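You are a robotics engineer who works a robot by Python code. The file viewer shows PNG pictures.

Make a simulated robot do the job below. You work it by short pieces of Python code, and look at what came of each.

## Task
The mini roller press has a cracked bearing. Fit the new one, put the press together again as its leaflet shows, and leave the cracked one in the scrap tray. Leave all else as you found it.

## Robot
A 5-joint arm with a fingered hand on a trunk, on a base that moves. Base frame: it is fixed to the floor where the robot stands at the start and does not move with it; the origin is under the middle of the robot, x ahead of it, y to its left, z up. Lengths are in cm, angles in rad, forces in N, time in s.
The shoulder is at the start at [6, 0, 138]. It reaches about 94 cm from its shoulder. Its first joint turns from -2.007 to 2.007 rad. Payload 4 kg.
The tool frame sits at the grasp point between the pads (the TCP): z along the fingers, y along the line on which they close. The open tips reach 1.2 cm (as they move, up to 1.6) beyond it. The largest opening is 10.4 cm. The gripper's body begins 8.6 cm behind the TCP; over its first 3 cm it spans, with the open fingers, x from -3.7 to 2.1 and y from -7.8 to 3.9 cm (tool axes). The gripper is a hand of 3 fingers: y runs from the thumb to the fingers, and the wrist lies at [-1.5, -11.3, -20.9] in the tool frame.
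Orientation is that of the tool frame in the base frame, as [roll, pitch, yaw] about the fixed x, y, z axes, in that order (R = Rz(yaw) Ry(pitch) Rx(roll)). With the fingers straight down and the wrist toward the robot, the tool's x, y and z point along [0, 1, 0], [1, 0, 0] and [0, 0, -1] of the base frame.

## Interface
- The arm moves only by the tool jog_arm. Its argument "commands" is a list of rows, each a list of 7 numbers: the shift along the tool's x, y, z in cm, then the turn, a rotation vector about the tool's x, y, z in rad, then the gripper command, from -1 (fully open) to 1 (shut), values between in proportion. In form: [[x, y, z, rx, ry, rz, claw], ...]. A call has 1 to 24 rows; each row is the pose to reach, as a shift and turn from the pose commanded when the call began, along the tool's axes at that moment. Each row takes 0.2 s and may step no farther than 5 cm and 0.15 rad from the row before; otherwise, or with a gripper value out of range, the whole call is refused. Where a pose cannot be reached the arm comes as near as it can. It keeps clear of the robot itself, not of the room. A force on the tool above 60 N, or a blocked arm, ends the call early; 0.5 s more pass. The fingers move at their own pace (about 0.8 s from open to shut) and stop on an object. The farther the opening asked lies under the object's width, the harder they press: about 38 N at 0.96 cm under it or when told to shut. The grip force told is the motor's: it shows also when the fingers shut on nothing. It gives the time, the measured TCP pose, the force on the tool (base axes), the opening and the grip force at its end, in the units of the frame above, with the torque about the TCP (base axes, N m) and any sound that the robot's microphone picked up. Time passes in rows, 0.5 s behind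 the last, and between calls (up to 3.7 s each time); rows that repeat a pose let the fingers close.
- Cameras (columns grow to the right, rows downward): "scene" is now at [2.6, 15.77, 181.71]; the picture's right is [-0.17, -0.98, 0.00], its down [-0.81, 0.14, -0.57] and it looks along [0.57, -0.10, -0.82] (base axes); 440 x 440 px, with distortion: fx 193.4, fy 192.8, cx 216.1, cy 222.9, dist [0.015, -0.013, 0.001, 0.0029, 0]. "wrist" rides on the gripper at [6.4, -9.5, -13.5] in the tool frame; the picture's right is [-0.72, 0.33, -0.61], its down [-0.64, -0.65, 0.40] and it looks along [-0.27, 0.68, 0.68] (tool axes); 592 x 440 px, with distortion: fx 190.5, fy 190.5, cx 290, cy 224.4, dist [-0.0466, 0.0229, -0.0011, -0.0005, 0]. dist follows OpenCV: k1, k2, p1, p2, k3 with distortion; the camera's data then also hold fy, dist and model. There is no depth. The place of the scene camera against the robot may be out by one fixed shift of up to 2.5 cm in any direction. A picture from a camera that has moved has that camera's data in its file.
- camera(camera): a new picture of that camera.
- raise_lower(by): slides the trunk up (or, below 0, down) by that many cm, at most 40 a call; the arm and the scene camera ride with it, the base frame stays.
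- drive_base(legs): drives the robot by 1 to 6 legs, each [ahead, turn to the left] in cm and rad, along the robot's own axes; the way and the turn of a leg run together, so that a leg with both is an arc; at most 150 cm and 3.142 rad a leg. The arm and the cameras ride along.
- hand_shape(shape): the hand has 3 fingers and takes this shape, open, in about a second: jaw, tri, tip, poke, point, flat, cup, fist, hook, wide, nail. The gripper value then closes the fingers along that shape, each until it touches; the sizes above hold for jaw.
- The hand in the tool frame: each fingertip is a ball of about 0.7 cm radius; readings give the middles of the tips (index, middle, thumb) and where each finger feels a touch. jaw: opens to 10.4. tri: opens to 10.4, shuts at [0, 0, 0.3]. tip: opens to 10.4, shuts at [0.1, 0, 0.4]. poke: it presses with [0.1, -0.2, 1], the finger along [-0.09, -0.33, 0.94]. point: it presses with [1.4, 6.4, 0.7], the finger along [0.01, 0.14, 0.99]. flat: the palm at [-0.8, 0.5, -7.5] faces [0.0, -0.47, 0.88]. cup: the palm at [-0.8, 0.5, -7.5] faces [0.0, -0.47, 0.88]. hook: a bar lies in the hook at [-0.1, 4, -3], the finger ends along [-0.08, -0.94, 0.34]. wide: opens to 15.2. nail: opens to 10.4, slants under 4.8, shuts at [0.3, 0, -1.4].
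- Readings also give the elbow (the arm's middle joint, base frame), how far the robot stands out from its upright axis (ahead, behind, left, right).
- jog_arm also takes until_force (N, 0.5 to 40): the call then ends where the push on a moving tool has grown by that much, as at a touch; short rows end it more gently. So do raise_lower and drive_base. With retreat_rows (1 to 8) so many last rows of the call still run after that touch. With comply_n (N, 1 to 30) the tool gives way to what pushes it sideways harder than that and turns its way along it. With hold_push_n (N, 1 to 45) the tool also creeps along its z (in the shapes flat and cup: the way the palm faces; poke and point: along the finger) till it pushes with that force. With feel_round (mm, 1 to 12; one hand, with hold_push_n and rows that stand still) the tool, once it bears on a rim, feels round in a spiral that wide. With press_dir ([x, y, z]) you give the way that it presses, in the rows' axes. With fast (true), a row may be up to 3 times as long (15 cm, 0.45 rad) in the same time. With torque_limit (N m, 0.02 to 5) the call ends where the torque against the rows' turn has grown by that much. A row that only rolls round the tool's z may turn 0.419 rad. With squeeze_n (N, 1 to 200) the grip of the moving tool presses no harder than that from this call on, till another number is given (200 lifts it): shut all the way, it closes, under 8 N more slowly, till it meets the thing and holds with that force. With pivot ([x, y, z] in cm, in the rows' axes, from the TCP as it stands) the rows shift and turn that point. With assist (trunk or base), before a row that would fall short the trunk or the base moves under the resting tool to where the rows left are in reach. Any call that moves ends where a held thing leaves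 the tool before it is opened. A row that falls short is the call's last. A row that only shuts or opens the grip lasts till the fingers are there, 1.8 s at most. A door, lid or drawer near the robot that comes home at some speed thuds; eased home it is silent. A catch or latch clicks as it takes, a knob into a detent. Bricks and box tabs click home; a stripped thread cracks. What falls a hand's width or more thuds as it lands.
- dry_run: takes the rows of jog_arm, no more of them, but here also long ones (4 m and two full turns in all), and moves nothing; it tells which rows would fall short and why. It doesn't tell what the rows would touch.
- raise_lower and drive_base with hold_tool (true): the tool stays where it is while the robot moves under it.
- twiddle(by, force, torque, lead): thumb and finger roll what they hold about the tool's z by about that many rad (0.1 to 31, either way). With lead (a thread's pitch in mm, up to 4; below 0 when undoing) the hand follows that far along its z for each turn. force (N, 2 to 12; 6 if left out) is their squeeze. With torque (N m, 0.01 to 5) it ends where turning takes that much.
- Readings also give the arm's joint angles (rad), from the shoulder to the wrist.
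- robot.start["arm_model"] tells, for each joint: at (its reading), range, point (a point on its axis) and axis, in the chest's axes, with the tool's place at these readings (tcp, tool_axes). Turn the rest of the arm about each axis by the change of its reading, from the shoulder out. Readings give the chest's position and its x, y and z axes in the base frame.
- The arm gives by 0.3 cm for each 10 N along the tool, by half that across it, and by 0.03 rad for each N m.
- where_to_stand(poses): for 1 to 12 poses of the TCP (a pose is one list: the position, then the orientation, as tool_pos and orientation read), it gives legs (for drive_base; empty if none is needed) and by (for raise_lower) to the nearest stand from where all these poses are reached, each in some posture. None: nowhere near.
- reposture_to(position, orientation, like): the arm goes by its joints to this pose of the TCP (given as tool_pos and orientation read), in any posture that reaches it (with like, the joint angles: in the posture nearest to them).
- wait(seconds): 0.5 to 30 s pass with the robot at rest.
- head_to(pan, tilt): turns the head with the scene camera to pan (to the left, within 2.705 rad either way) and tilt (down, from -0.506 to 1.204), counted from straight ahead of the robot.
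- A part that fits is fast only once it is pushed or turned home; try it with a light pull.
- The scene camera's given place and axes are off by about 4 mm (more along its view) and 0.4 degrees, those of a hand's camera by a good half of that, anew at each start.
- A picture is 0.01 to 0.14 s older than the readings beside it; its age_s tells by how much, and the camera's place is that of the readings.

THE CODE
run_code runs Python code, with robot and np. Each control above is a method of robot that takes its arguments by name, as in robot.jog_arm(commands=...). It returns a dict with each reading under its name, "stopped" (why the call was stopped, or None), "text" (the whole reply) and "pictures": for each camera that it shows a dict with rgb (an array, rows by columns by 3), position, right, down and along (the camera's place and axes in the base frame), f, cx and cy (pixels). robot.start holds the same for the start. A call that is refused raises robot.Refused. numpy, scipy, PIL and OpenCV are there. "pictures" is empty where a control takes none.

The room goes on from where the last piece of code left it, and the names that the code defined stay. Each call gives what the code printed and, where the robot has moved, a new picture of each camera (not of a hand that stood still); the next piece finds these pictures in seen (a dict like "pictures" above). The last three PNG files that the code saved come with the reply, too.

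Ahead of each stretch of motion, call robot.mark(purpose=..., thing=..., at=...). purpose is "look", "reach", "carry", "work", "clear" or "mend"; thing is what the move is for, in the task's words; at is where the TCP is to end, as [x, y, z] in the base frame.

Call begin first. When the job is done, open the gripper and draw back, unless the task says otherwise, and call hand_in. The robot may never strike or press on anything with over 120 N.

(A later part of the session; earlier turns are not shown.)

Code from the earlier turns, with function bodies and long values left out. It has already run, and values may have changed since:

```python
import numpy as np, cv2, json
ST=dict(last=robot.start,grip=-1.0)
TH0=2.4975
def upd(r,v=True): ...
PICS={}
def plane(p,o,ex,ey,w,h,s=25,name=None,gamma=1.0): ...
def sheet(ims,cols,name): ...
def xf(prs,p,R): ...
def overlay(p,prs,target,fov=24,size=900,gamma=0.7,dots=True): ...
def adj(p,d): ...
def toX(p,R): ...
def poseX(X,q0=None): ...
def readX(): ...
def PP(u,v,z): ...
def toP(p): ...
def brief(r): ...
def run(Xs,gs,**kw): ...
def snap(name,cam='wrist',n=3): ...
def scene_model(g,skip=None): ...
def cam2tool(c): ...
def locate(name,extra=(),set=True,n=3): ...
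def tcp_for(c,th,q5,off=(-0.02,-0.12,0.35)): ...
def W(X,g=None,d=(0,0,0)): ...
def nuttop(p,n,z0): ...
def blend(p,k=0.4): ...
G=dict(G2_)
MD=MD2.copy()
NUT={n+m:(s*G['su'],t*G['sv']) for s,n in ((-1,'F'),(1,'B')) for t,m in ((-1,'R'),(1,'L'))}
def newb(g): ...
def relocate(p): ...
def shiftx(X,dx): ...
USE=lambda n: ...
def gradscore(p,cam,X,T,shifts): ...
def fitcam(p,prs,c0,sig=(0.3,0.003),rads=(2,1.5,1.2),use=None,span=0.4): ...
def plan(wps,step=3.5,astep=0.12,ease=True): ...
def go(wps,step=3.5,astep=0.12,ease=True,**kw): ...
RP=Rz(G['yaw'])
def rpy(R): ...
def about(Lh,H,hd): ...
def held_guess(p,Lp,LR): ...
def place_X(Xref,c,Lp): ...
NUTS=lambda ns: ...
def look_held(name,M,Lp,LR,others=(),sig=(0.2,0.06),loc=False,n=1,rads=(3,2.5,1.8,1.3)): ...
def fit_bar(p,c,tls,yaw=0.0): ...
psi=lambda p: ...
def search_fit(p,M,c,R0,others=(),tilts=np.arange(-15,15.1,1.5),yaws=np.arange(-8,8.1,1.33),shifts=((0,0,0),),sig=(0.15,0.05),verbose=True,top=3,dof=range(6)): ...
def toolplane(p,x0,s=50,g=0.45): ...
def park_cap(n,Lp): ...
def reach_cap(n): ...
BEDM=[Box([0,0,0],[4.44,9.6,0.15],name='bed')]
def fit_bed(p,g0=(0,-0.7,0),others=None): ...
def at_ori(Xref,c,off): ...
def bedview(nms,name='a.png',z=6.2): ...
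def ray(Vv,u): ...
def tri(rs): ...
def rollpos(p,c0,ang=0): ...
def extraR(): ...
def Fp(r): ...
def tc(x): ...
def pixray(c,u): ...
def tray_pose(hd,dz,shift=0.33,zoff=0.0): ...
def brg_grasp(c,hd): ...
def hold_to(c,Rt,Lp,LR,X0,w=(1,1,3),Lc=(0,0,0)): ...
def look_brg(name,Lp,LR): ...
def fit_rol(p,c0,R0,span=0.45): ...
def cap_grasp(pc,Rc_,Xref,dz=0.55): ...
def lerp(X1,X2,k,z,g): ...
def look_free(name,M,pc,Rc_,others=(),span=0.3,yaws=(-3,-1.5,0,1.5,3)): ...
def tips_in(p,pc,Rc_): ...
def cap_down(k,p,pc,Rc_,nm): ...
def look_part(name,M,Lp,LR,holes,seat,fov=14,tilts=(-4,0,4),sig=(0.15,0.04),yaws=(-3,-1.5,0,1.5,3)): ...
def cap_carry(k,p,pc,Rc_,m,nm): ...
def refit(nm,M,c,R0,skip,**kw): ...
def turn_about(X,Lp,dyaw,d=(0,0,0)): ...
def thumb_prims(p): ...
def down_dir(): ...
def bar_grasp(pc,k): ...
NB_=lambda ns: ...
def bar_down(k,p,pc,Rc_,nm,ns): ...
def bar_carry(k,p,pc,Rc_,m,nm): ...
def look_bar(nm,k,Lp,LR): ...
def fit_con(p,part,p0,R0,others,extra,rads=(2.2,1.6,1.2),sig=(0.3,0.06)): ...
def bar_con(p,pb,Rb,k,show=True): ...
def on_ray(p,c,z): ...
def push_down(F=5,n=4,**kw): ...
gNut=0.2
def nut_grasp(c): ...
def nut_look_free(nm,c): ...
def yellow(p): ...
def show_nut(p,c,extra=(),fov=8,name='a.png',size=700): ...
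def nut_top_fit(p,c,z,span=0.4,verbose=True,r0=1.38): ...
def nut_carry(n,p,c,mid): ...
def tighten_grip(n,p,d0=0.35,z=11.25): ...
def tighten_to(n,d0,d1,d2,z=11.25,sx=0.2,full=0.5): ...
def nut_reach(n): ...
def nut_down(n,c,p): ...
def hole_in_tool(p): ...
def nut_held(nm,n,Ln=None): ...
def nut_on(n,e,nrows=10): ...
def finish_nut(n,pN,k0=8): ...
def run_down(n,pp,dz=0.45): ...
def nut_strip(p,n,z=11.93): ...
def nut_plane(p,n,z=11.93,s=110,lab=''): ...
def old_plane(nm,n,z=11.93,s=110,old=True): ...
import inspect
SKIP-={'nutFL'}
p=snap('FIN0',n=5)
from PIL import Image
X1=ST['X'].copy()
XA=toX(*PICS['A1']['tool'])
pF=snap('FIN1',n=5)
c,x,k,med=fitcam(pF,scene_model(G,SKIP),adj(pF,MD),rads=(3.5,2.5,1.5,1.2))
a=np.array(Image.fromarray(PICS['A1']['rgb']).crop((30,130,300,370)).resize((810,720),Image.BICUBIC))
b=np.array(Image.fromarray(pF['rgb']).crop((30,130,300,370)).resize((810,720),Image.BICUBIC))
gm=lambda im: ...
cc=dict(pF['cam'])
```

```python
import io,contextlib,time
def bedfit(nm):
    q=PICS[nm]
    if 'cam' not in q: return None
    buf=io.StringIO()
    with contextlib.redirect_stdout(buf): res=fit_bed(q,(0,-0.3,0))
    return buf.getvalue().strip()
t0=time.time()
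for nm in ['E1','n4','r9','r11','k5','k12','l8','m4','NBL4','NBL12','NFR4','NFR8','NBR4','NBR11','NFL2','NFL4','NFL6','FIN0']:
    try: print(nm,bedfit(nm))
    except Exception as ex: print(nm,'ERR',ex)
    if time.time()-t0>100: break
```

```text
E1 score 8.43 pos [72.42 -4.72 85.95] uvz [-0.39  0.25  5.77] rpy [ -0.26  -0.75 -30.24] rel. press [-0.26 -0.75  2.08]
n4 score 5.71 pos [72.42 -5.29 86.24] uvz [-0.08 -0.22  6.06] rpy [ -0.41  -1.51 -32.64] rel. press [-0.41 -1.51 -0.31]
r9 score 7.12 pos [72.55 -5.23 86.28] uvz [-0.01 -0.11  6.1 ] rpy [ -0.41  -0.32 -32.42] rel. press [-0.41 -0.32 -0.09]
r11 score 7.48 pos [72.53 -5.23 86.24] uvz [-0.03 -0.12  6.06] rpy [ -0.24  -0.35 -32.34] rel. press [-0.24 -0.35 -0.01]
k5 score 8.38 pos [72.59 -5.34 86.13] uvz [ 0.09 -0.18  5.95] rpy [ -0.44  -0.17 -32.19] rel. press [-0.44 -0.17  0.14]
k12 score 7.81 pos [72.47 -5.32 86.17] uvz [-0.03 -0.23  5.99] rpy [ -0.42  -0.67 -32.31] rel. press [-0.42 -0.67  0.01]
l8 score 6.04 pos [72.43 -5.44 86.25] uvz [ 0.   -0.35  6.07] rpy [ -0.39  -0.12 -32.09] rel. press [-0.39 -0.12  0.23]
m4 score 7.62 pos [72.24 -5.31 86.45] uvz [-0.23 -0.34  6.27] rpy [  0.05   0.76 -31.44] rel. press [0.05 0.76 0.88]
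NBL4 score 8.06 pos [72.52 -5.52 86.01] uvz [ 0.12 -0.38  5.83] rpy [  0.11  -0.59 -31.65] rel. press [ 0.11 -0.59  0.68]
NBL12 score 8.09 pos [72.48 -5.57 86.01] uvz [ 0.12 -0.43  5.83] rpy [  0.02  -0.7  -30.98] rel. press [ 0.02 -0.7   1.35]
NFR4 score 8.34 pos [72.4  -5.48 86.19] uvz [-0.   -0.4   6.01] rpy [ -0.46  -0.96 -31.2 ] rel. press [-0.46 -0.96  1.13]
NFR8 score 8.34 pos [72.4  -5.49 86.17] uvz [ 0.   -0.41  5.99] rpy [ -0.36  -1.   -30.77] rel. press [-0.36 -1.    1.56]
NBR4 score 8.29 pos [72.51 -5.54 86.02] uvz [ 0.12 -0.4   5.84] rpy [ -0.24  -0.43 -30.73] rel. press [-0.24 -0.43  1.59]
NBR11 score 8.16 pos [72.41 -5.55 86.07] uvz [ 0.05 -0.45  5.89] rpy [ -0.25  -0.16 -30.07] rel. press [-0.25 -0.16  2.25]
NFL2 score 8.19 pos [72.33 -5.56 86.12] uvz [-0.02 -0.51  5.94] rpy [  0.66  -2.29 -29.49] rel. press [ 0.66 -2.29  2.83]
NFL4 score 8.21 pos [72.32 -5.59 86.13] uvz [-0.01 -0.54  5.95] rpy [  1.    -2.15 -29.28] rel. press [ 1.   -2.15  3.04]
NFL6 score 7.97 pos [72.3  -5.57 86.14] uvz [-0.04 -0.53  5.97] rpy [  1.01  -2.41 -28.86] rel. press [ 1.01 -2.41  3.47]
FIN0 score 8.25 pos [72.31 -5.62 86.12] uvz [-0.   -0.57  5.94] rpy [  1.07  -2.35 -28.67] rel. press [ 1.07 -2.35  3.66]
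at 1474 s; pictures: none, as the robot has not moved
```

```python
import linecache
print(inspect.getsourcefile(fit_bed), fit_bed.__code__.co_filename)
keys=[k for k in linecache.cache.keys() if not k.startswith('/usr') and 'site-packages' not in k]
print(len(keys),keys[:3],keys[-3:])
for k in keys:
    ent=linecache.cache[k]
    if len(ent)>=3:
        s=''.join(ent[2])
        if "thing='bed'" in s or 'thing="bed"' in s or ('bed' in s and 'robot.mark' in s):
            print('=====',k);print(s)
```

```text
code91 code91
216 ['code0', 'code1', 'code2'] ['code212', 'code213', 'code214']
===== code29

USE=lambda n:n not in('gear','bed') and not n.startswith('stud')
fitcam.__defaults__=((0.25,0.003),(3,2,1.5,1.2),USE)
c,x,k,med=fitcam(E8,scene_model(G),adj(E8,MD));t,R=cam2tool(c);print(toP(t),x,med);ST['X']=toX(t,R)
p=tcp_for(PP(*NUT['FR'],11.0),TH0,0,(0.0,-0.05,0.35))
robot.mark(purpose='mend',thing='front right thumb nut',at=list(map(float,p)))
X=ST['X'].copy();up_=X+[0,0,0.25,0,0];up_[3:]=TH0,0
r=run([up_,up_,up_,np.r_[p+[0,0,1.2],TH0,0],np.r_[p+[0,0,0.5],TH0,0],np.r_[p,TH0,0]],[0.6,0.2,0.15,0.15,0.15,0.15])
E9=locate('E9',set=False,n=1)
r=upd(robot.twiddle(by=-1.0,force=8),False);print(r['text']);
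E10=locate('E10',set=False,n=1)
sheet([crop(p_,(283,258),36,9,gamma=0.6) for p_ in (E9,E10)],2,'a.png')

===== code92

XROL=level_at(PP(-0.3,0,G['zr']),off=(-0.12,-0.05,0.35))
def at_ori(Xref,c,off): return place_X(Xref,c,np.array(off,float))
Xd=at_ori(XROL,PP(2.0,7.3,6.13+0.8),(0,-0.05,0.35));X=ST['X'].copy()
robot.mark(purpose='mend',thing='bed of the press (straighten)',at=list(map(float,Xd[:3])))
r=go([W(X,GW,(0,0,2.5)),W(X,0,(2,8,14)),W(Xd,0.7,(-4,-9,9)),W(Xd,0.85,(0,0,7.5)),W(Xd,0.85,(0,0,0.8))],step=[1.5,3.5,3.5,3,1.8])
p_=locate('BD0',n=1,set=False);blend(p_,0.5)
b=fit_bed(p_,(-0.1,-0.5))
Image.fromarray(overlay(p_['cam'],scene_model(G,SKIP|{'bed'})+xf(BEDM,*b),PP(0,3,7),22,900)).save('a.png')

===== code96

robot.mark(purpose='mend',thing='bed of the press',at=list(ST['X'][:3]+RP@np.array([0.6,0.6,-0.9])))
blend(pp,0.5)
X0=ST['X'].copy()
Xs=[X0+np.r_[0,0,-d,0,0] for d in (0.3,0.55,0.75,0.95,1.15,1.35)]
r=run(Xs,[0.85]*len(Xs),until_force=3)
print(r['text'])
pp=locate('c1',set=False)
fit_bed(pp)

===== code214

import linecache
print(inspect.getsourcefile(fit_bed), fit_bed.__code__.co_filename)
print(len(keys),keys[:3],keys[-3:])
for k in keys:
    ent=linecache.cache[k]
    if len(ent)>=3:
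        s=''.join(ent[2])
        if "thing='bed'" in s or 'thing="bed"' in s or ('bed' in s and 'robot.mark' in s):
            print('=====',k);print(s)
at 1474 s; pictures: none, as the robot has not moved
```

```python
blend(pF,0.6)
OFFP=np.array([1.4,6.4,0.7])
XB=np.r_[tcp_for(PP(0.2,-8.2,6.0),TH0,0,OFFP),TH0,0]
print(XB,toP(XB[:3]))
robot.mark(purpose='mend',thing='bed of the press (straighten)',at=list(map(float,XB[:3])))
r=upd(robot.hand_shape(shape='point'),False);ST['grip']=-1;print(r['fingertips'])
X1=ST['X'].copy()
r=go([lerp(X1,XB,0.75,XB[2]+8.5,-1),W(XB,-1,(0,0,4.5)),W(XB,-1,(0,0,1.0))],step=[2.8,2.5,1.8],until_force=None) if False else go([lerp(X1,XB,0.75,XB[2]+8.5,-1),W(XB,-1,(0,0,4.5)),W(XB,-1,(0,0,1.0))],step=[2.8,2.5,1.8])
pp=locate('Z0',set=False)
t,R=pp['loc']
for tp in ST['last']['fingertips']: print('tip',np.round(toP(t+R@np.array(tp)),2))
b=fit_bed(pp,(0,-0.4,0))
Image.fromarray(overlay(pp['cam'],scene_model(G,SKIP|{'bed'})+xf(BEDM,*b),PP(0,-5,7),30,900)).save('a.png')
```

```text
[ 62.75 -15.49  86.89   2.5    0.  ] [ -2.8  -14.02   6.71]
[[1.43, 6.22, 0.14], [-0.99, -0.8, -5.23], [1.91, 3.34, -2.67]]
t 1478.0 stop None | uvz [ -2.71 -14.13   7.74] F [0.0, -0.1, -0.6] T [0.0, 0.02, 0.0] gap 0.0 grip 0.1 tips [1.33, 5.88, 0.34] [1.75, 3.1, -2.68]
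    {"joints allow a turn about the tool's z of": [0.0, 0.0]}
locate n 567 med 0.28 uvz [ -2.91 -14.16   7.78] vs plan [-0.13 -0.11  0.06] [ 1.19 -1.54] vs reading [-0.2  -0.03  0.04] cam corr [ 0.05 -0.09 -0.15] [-0.43  0.23 -3.74]
tip [-0.21 -8.77  7.42]
tip [ -2.55 -15.37  13.59]
tip [ -2.3  -10.64  10.45]
score 6.44 pos [72.27 -5.58 86.17] uvz [-0.06 -0.55  5.99] rpy [ -0.6   -1.73 -30.22] rel. press [-0.6  -1.73  2.1 ]
at 1478 s; pictures: scene, wrist, a.png
```

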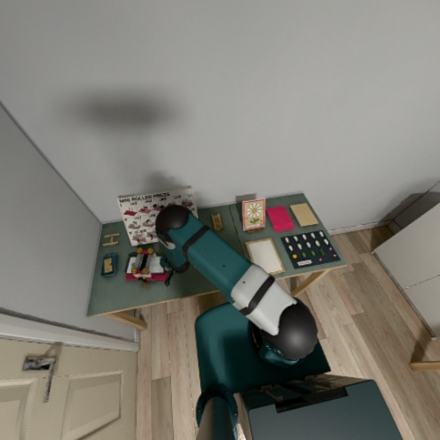

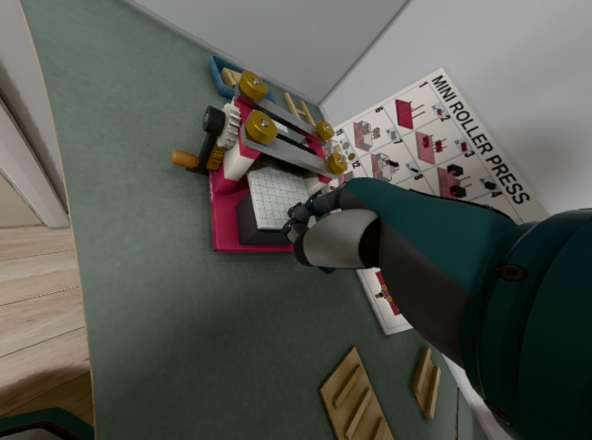

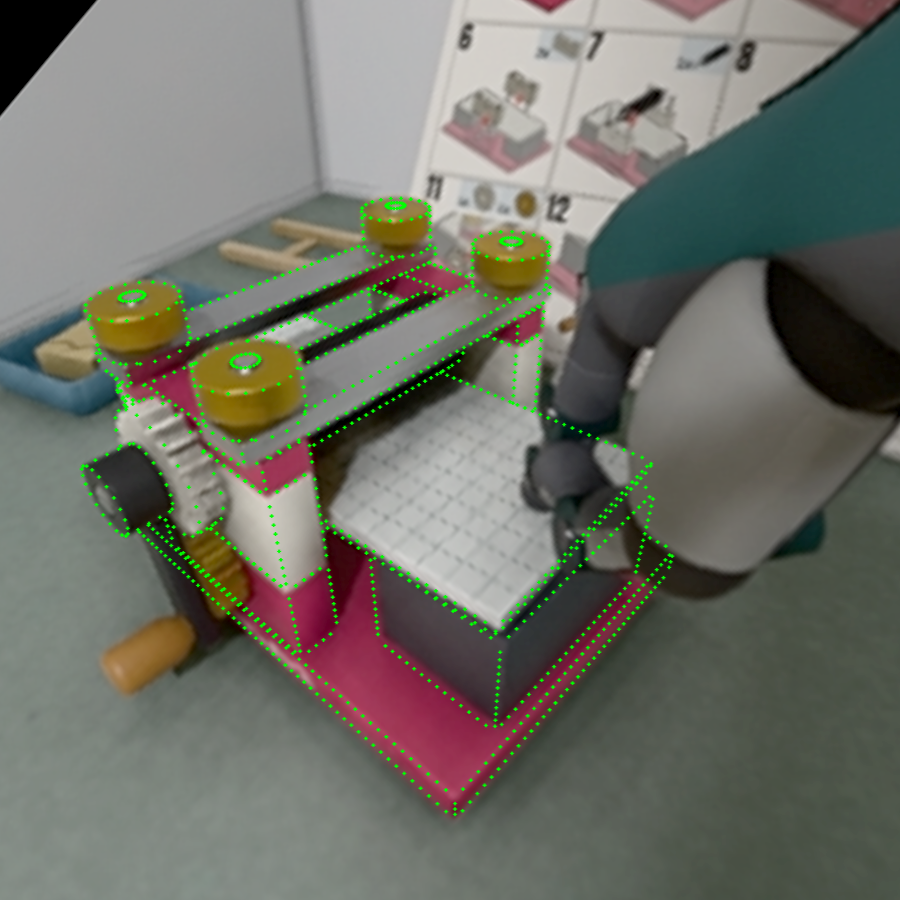

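```python
blend(pp,0.5)
X0=ST['X'].copy()
Xs=[X0+np.r_[RP@np.array([0.15,0.25,0])*min(1,d/0.35)+[0,0,-d],0,0] for d in (0.2,0.38,0.55,0.72,0.9,1.08,1.25)]
r=run(Xs,[-1]*len(Xs),until_force=3)
print(r['stopped'],r.get('touch'))
if r['stopped']:
    X0=ST['X'].copy()
    D=RP@np.array([-0.45,0.58,0])
    Xs=[X0+np.r_[0,0,-0.05,0,0]]+[X0+np.r_[D*k+[0,0,-0.07],0,0] for k in (0.2,0.45,0.7,0.9,1,1,1)]
    r=run(Xs,[-1]*len(Xs))
pp=locate('Z1',set=False)
t,R=pp['loc'];print('tip',np.round(toP(t+R@np.array(ST['last']['fingertips'][0])),2))
b=fit_bed(pp,(0,-0.3,0))
bedview(['Z0','Z1'],z=6.1)
```

```text
t 1479.8 stop stopped in row 6: the force on the tool changed by as much as was asked; the commanded pose now lies on the row's line, as far along as the tool got | uvz [ -2.56 -13.77   6.93] F [-0.4, 0.3, 0.3] T [-0.01, -0.02, 0.0] gap 9.59 grip 0.0 tips [1.28, 6.32, -0.07] [1.69, 3.14, -2.62]
    {"joints allow a turn about the tool's z of": [0.0, 0.0], 'stopped in row 6': "the force on the tool changed by as much as was asked; the commanded pose now lies on the row's line, as far along as the tool got"}
stopped in row 6: the force on the tool changed by as much as was asked; the commanded pose now lies on the row's line, as far along as the tool got None
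t 1482.0 stop None | uvz [ -2.98 -13.21   6.94] F [0.2, -0.3, 0.4] T [-0.01, 0.0, -0.01] gap 0.0 grip 0.1 tips [1.45, 6.19, -0.11] [1.69, 3.14, -2.62]
    {'mean force': [-0.22, 0.36, 0.21], "joints allow a turn about the tool's z of": [0.0, 0.0]}
locate n 551 med 0.31 uvz [ -3.17 -13.16   6.98] vs plan [-0.16  0.03  0.12] [3.75 3.13] vs reading [-0.18  0.06  0.04] cam corr [-0.   -0.07 -0.03] [ 0.83 -2.06 -3.57]
tip [-0.44 -7.41  7.07]
score 6.27 pos [72.47 -5.52 86.04] uvz [ 0.08 -0.39  5.86] rpy [ -0.09  -1.41 -29.53] rel. press [-0.09 -1.41  2.8 ]
at 1482 s; pictures: scene, wrist, a.png
```

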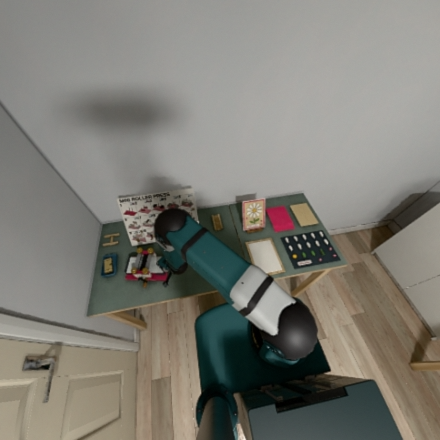

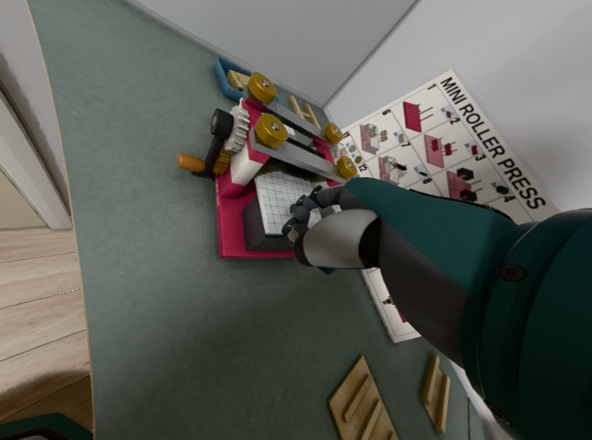

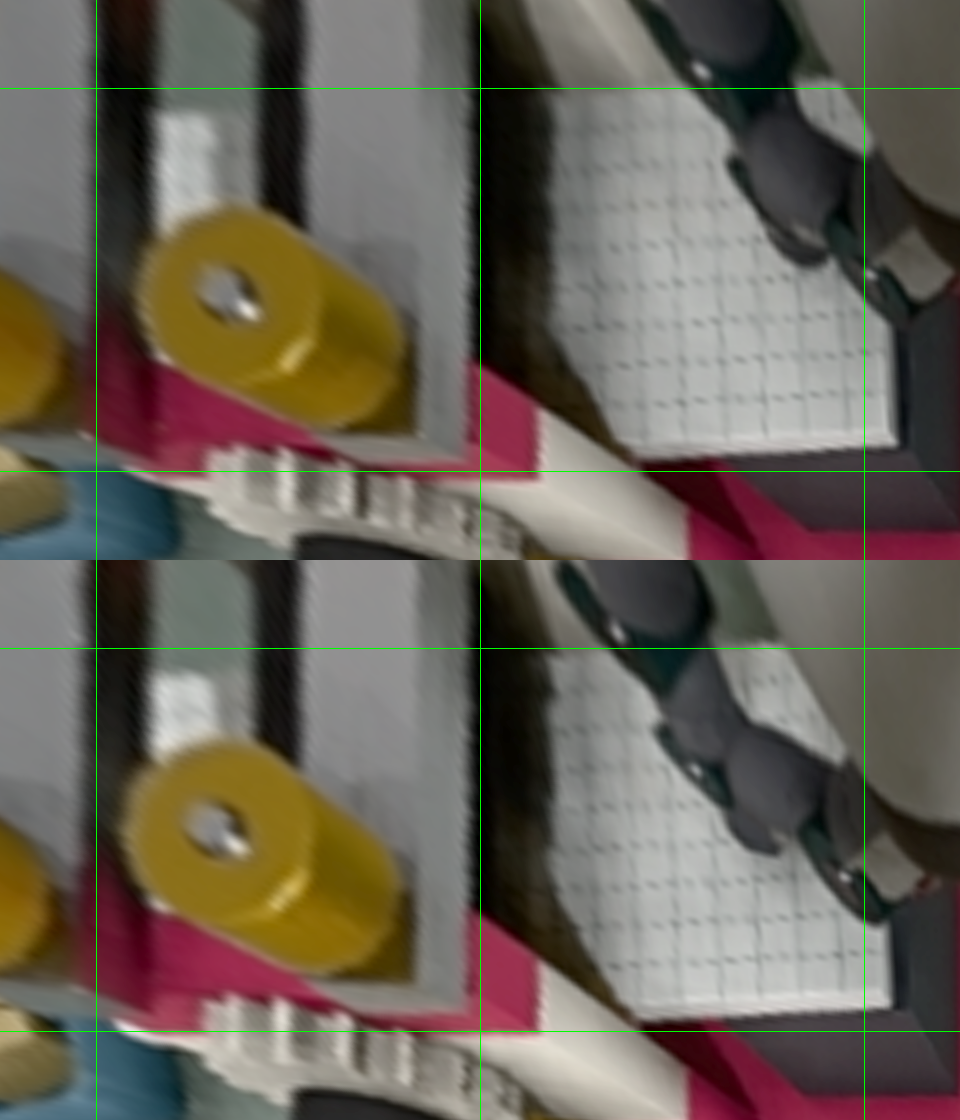

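```python
for i in range(2):
    r=upd(robot.wait(seconds=0.5),False);print(r['fingertips'],r.get('mean force'),r.get('touch'),r['finger_gap'])
print(r['text'])
cc=dict(pp['cam']);cc['rgb']=pp['rgb']
c0=dict(PICS['Z0']['cam']);c0['rgb']=PICS['Z0']['rgb']
sheet([overlay(c0,[],PP(0,-8,7),fov=14,size=700,dots=False),overlay(cc,[],PP(0,-8,7),fov=14,size=700,dots=False)],2,'a.png')
```

```text
[[1.45, 6.19, -0.11], [-1.07, -0.73, -5.8], [1.69, 3.14, -2.62]] [0.22, -0.18, 0.04] None 0.0
[[1.45, 6.19, -0.11], [-1.07, -0.73, -5.8], [1.69, 3.14, -2.62]] [-0.36, 0.34, 0.23] None 0.0
clock: 1483.0
tool_pos: [63.04, -14.72, 87.12]
orientation: [-3.139, -0.003, 1.902]
contact_force: [-0.6, 0.4, -0.1]
mean force: [-0.36, 0.34, 0.23]
wrist_torque: [0.01, -0.02, 0.01]
finger_gap: 0.0
finger_force: 0.1
shape: point
fingertips: [[1.45, 6.19, -0.11], [-1.07, -0.73, -5.8], [1.69, 3.14, -2.62]]
joint angles: [-0.693, 1.304, 0.0, 1.756, 0.0, -0.562, 0.003]
elbow: [46.35, -22.17, 143.02]
trunk travel left (down, up): [-89.1, 9.9]
robot x, y, heading: [9.26, -30.84, -0.364]
stands out: [49.8, 28.6, 40.3, 32.6]
chest position: [9.02, -30.82, 137.74]
chest axes: [[0.9357, -0.3528, 0.0], [0.3528, 0.9357, -0.0002], [0.0001, 0.0002, 1.0]]
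head pan, tilt: [-0.175, 0.958]
at 1483 s; pictures: scene, wrist, a.png
```

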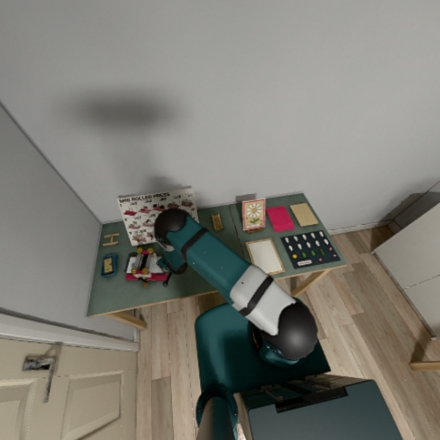

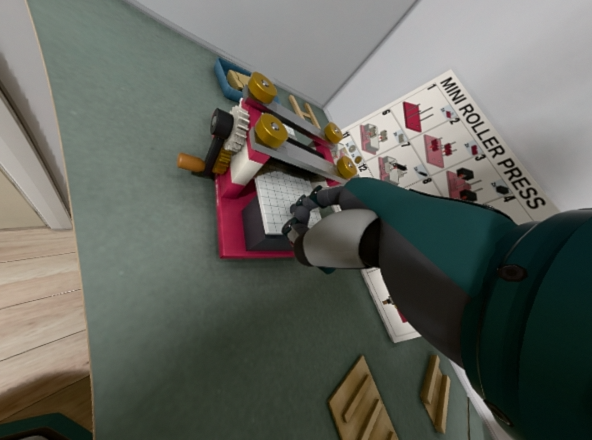

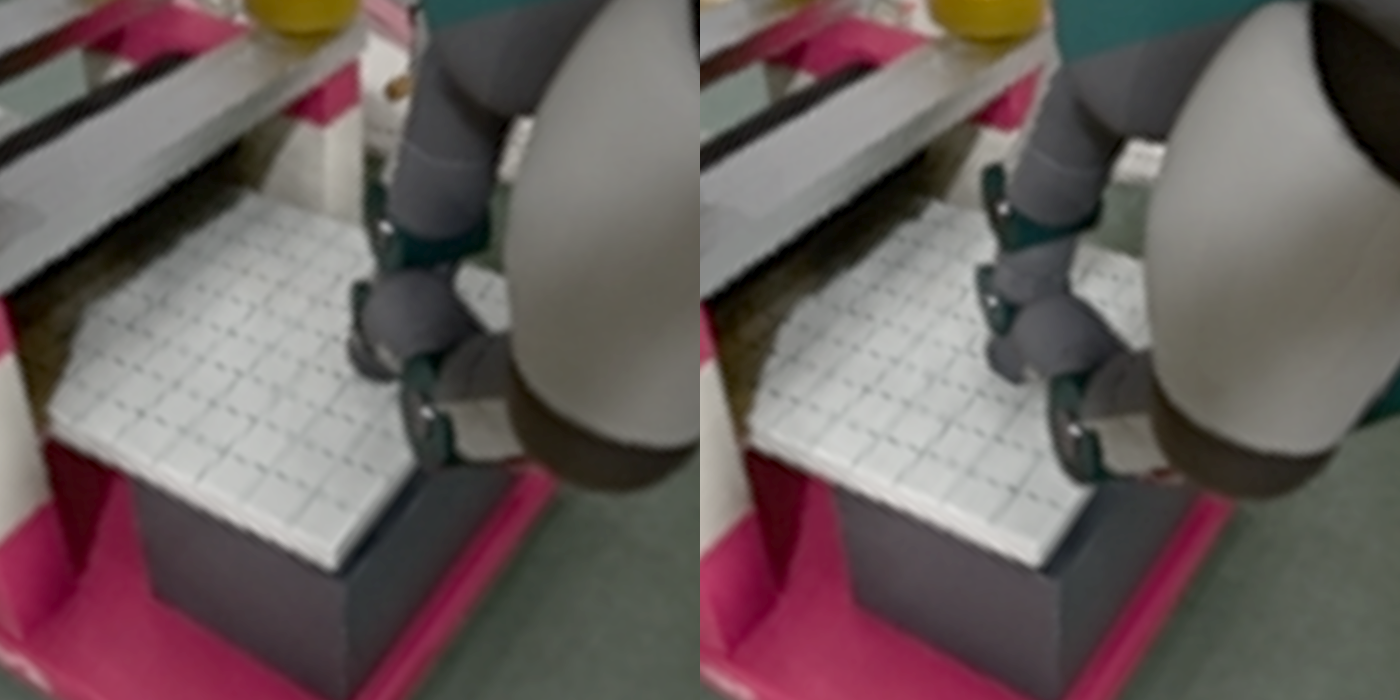

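```python
t,R=poseX(ST['X'])
D=R.T@(RP@np.array([-0.42,0.48,0]))
rows=[[0,0,0,0,0,0,-1]]*5+[list(D*k)+[0,0,0,-1] for k in (0.2,0.45,0.7,0.9,1,1,1)]
r=upd(robot.jog_arm(commands=rows,hold_push_n=2,press_dir=down_dir()),False);ST['X']=readX();brief(r)
pp=locate('Z2',set=False)
t,R=pp['loc'];print('tip',np.round(toP(t+R@np.array(ST['last']['fingertips'][0])),2))
b=fit_bed(pp,(0,-0.2,0))
bedview(['Z1','Z2'],z=6.1)
```

```text
t 1485.6 stop None | uvz [ -3.33 -12.76   6.67] F [0.7, -0.3, 2.1] T [0.08, -0.08, -0.05] gap 9.6 grip 0.1 tips [1.42, 6.25, 0.03] [1.69, 3.14, -2.62]
    {'mean force': [0.52, -0.33, 1.01], 'touch': [[1.41, 6.29, 0.49], None, None], "joints allow a turn about the tool's z of": [0.0, 0.0]}
locate n 530 med 0.28 uvz [ -3.51 -12.76   6.7 ] vs plan [-0.18  0.01  0.03] [ 2.36 -1.48] vs reading [-0.18  0.01  0.03] cam corr [ 0.07 -0.05 -0.11] [-0.08 -1.72 -3.33]
tip [-0.77 -6.96  6.68]
score 6.68 pos [72.65 -5.16 85.98] uvz [0.04 0.   5.8 ] rpy [ -0.13  -2.37 -30.95] rel. press [-0.13 -2.37  1.37]
at 1486 s; pictures: scene, wrist, a.png
```

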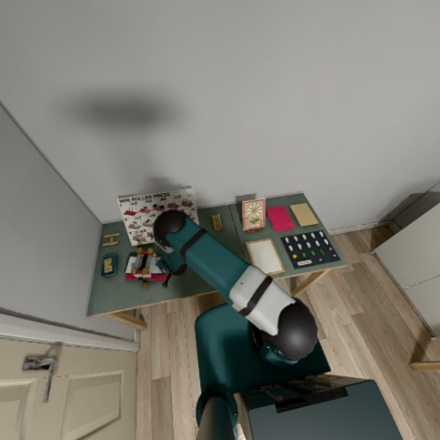

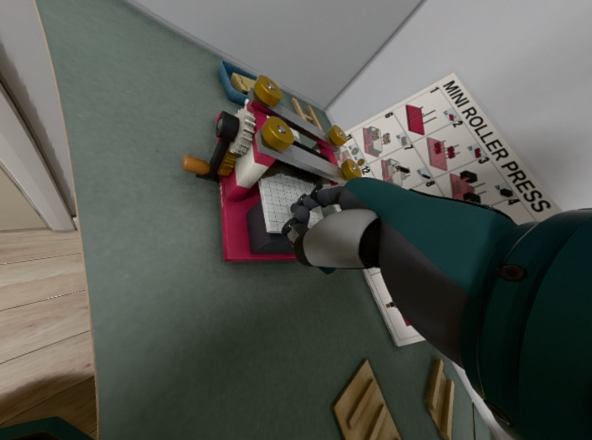

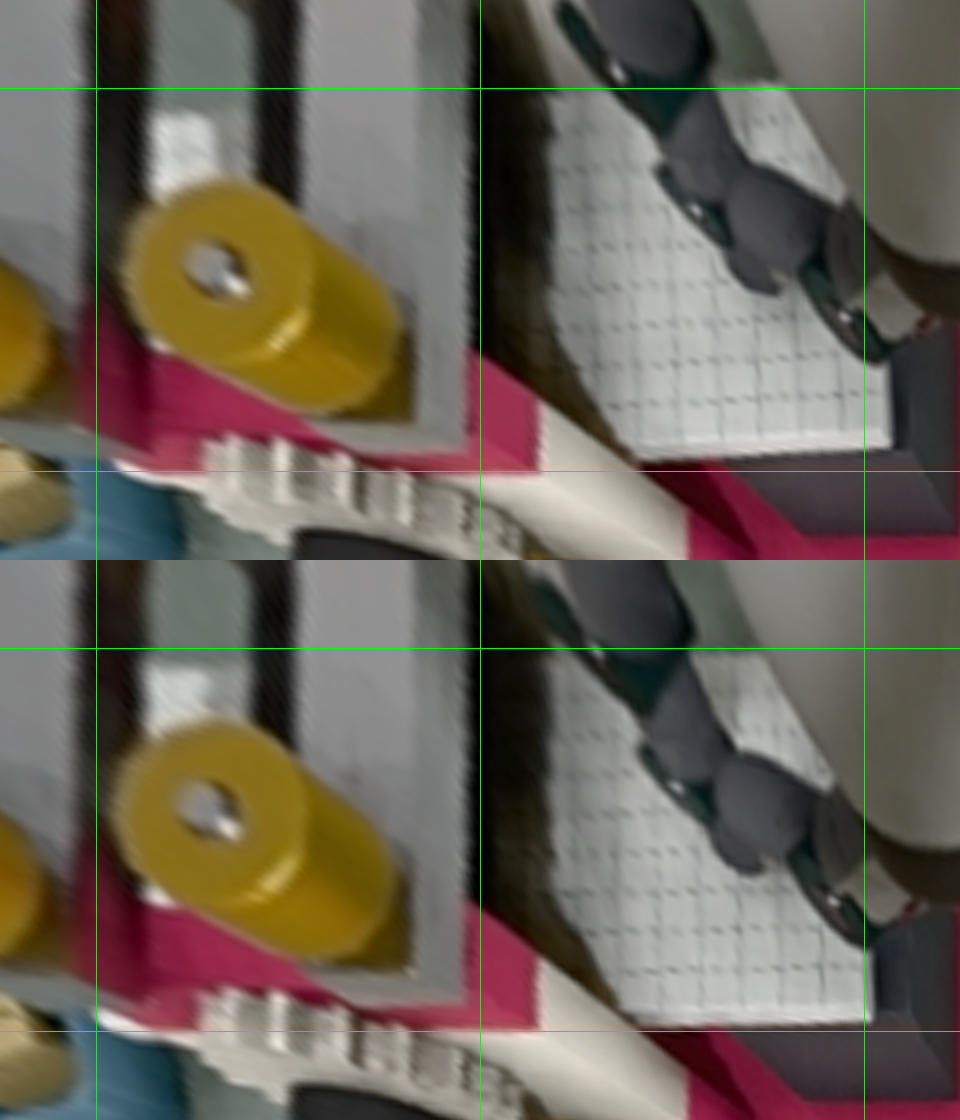

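```python
t,R=poseX(ST['X'])
D=R.T@(RP@np.array([-0.26,0.03,0]))
rows=[list(D*k)+[0,0,0,-1] for k in (0.3,0.7,1,1,1)]
r=upd(robot.jog_arm(commands=rows,hold_push_n=2,press_dir=down_dir()),False);ST['X']=readX();brief(r)
pp=locate('Z3',set=False)
t,R=pp['loc'];print('tip',np.round(toP(t+R@np.array(ST['last']['fingertips'][0])),2))
b=fit_bed(pp,(0,0,0))
bedview(['Z2','Z3'],z=6.0)
```

```text
t 1487.1 stop None | uvz [ -3.68 -12.87   6.87] F [1.5, 0.4, 2.4] T [0.07, -0.11, -0.04] gap 9.6 grip 0.1 tips [1.5, 6.19, 0.02] [1.69, 3.14, -2.62]
    {'mean force': [0.53, -0.6, 1.99], 'touch': [[1.43, 6.28, 0.45], None, None], "joints allow a turn about the tool's z of": [0.0, 0.0]}
locate n 525 med 0.30 uvz [ -3.7  -12.72   6.71] vs plan [-0.02  0.15 -0.17] [ 2.44 -1.23] vs reading [-0.02  0.15 -0.17] cam corr [-0.03  0.06 -0.09] [ 0.88 -1.28 -1.64]
tip [-1.05 -6.93  6.71]
score 6.51 pos [72.58 -5.16 86.  ] uvz [-0.02 -0.03  5.82] rpy [ -0.14  -2.04 -31.96] rel. press [-0.14 -2.04  0.36]
at 1487 s; pictures: scene, wrist, a.png
```

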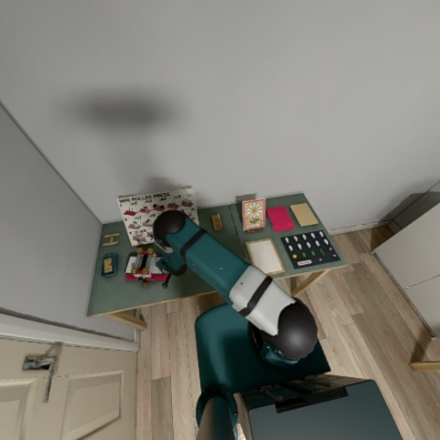

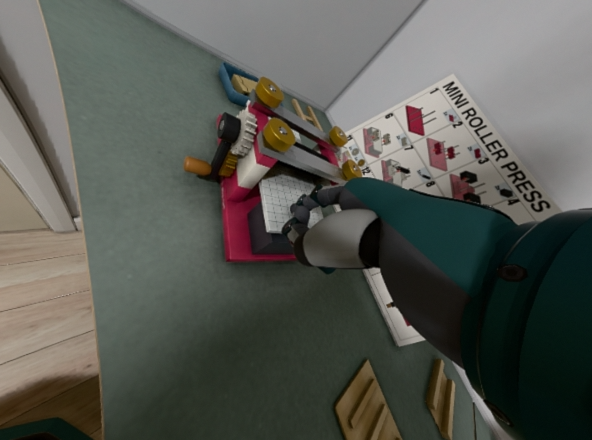

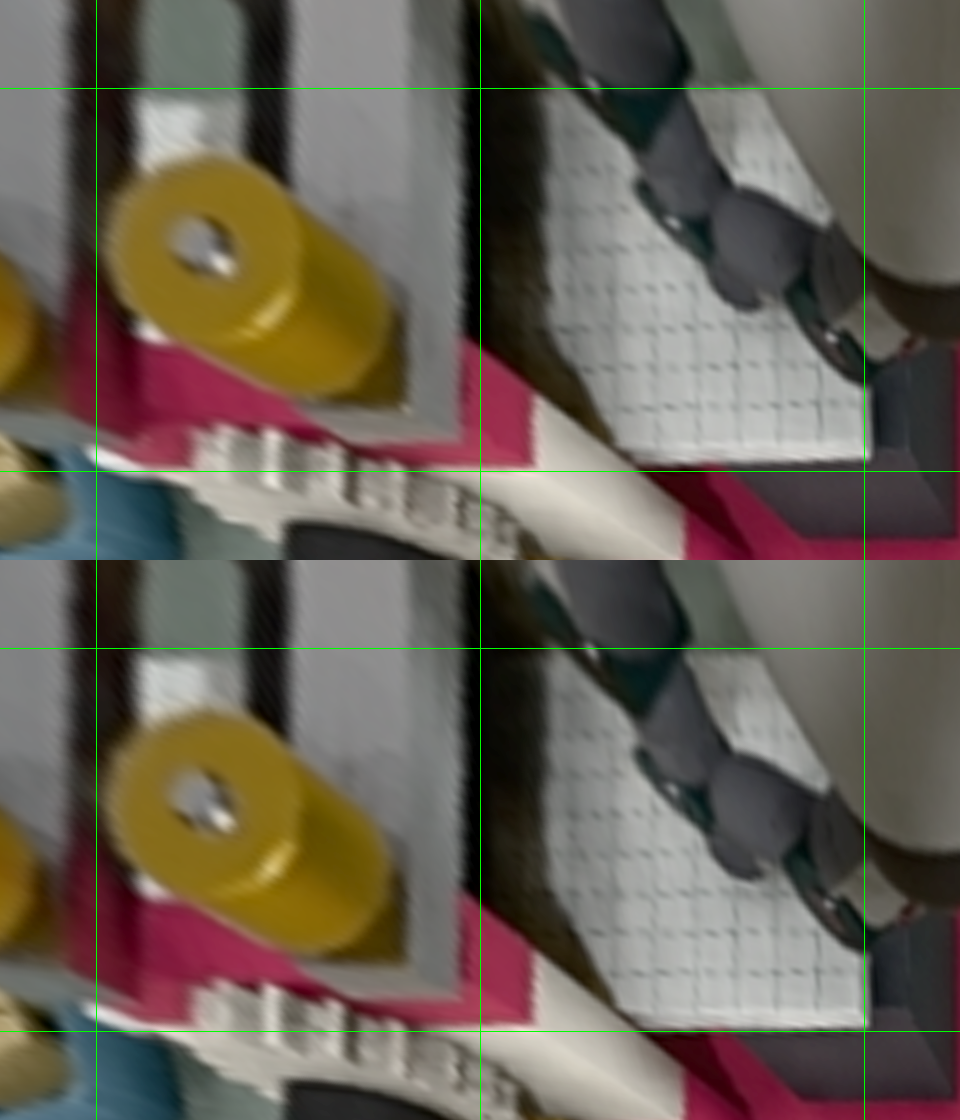

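```python
X1=ST['X'].copy();XE=np.r_[PP(-7.5,-19.5,20.5),TH0,0.0]
robot.mark(purpose='clear',thing='mini roller press',at=list(map(float,XE[:3])))
r=go([W(X1,-1,(0,0,1.2)),lerp(X1,XE,0.15,X1[2]+5,-1),lerp(X1,XE,0.55,X1[2]+10.5,-1),W(XE,-1)],step=[1.0,2.2,2.8,2.8])
r=upd(robot.hand_shape(shape='jaw'),False);ST['grip']=-1;brief(r)
pp=locate('Z4',set=False)
b=fit_bed(pp,(0,0,0))
cc=dict(pp['cam']);cc['rgb']=pp['rgb']
sheet([overlay(cc,[],PP(-1,0,6),fov=34,size=800,dots=False),overlay(cc,scene_model(G,SKIP|{'bed'})+xf(BEDM,*b),PP(-1,0,6),fov=34,size=800)],2,'a.png')
s=snap('sEnd','scene',n=3)
k=[n for n in ('S0','SA','SB','s0') if n in PICS]
print([(n,np.round(PICS[n]['position'],1)) for n in k],np.round(s['position'],1))
def topv(q):
    return plane(q,np.array([110,40,80.2]),np.array([0,-1.,0]),np.array([-1.,0,0]),150,110,s=6,gamma=0.8)
try: sheet([topv(PICS[n]) for n in k[:3]]+[topv(s)],2,'b.png')
except Exception as ex: print(ex)
```

```text
t 1489.3 stop None | uvz [ -7.26 -19.18  20.21] F [-0.2, -1.3, 1.0] T [0.02, 0.02, 0.03] gap 0.0 grip 0.1 tips [1.5, 6.19, 0.02] [1.69, 3.14, -2.62]
    {"joints allow a turn about the tool's z of": [0.0, 0.0]}
t 1490.2 stop None | uvz [ -7.22 -19.24  20.36] F [0.9, 0.5, 0.3] T [0.0, 0.01, -0.02] gap 9.79 grip 0.1 tips [0.62, 5.66, 0.33] [0.06, -5.5, 0.32]
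locate n 601 med 0.35 uvz [ -7.35 -19.2   20.42] vs plan [0.08 0.21 0.01] [ 6.24 -0.4 ] vs reading [-0.13  0.05  0.06] cam corr [ 0.05  0.09 -0.09] [ 0.12 -1.78 -1.9 ]
score 7.90 pos [72.33 -5.21 86.21] uvz [-0.2  -0.21  6.03] rpy [ -0.1   -0.94 -32.73] rel. press [-0.1  -0.94 -0.41]
[('S0', array([  2.6,  15.8, 181.7])), ('SA', array([  2.6,  15.8, 181.7])), ('SB', array([  2.6,  15.8, 181.7])), ('s0', array([ 17.1, -17. , 181.7]))] [ 17.1 -17.  181.5]
at 1490 s; pictures: scene, wrist, a.png, b.png
```

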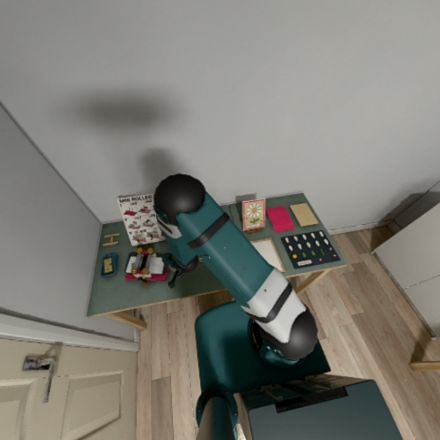

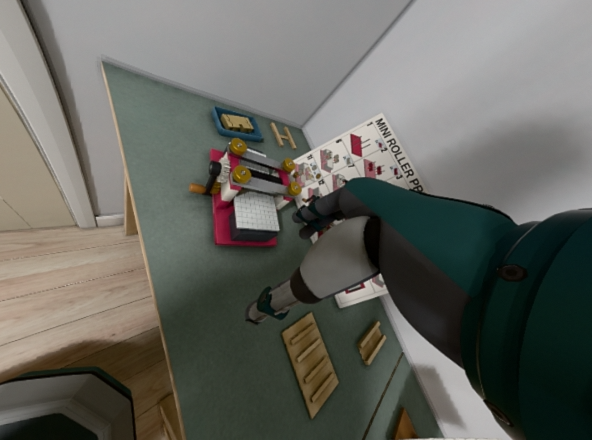

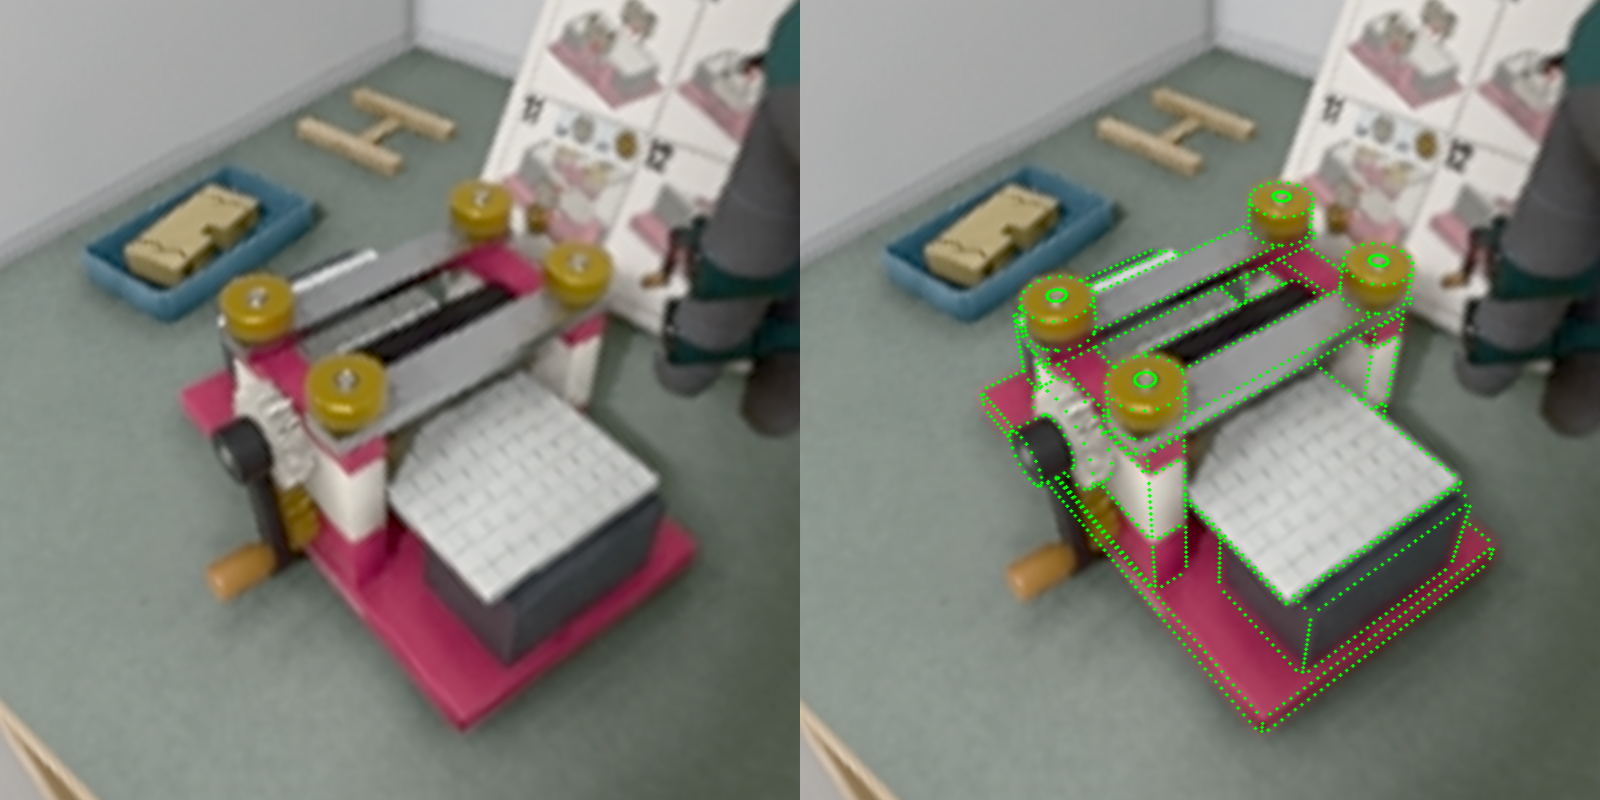

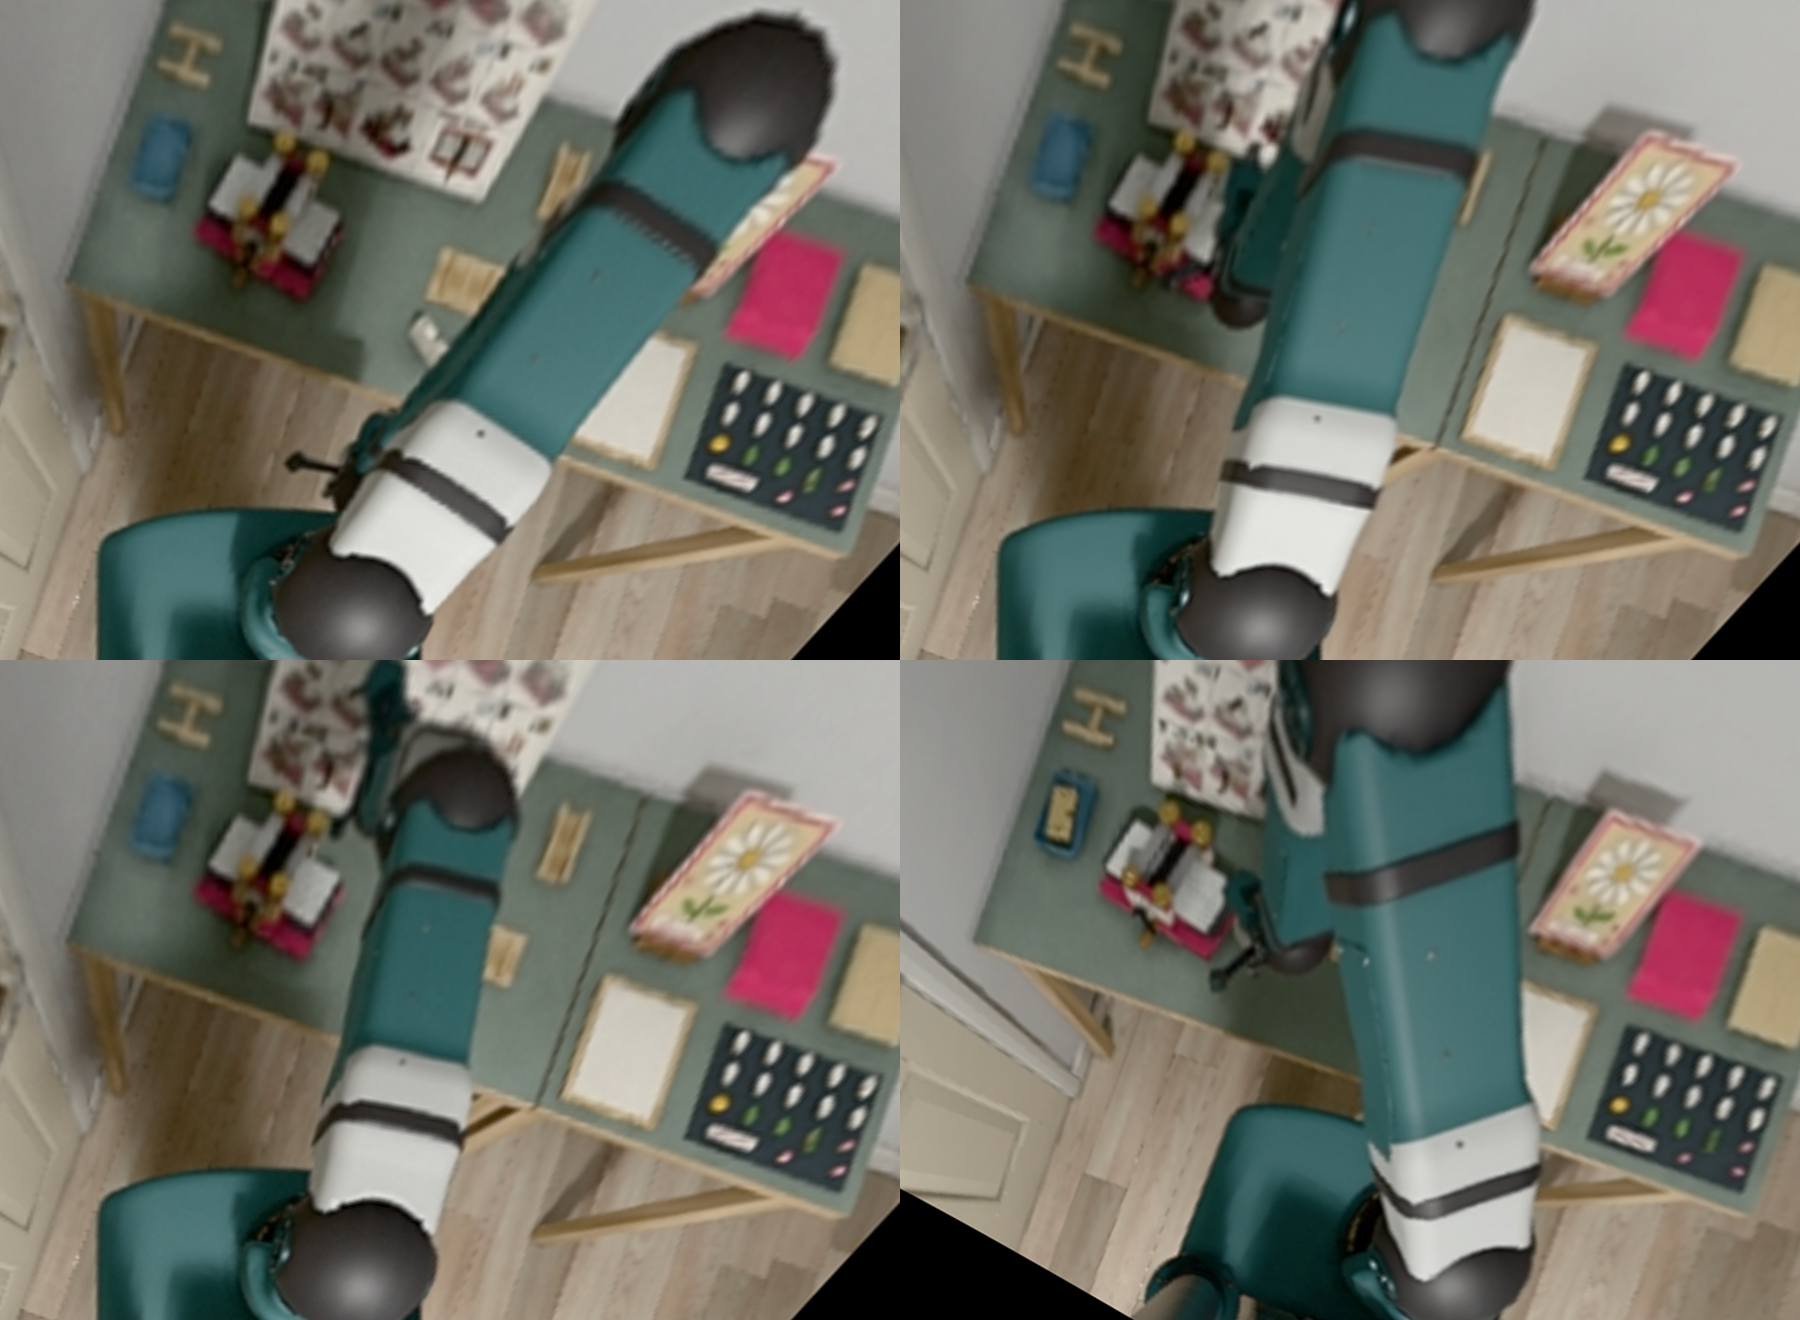

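Request:
hand_in()

```text
Handed in.
```

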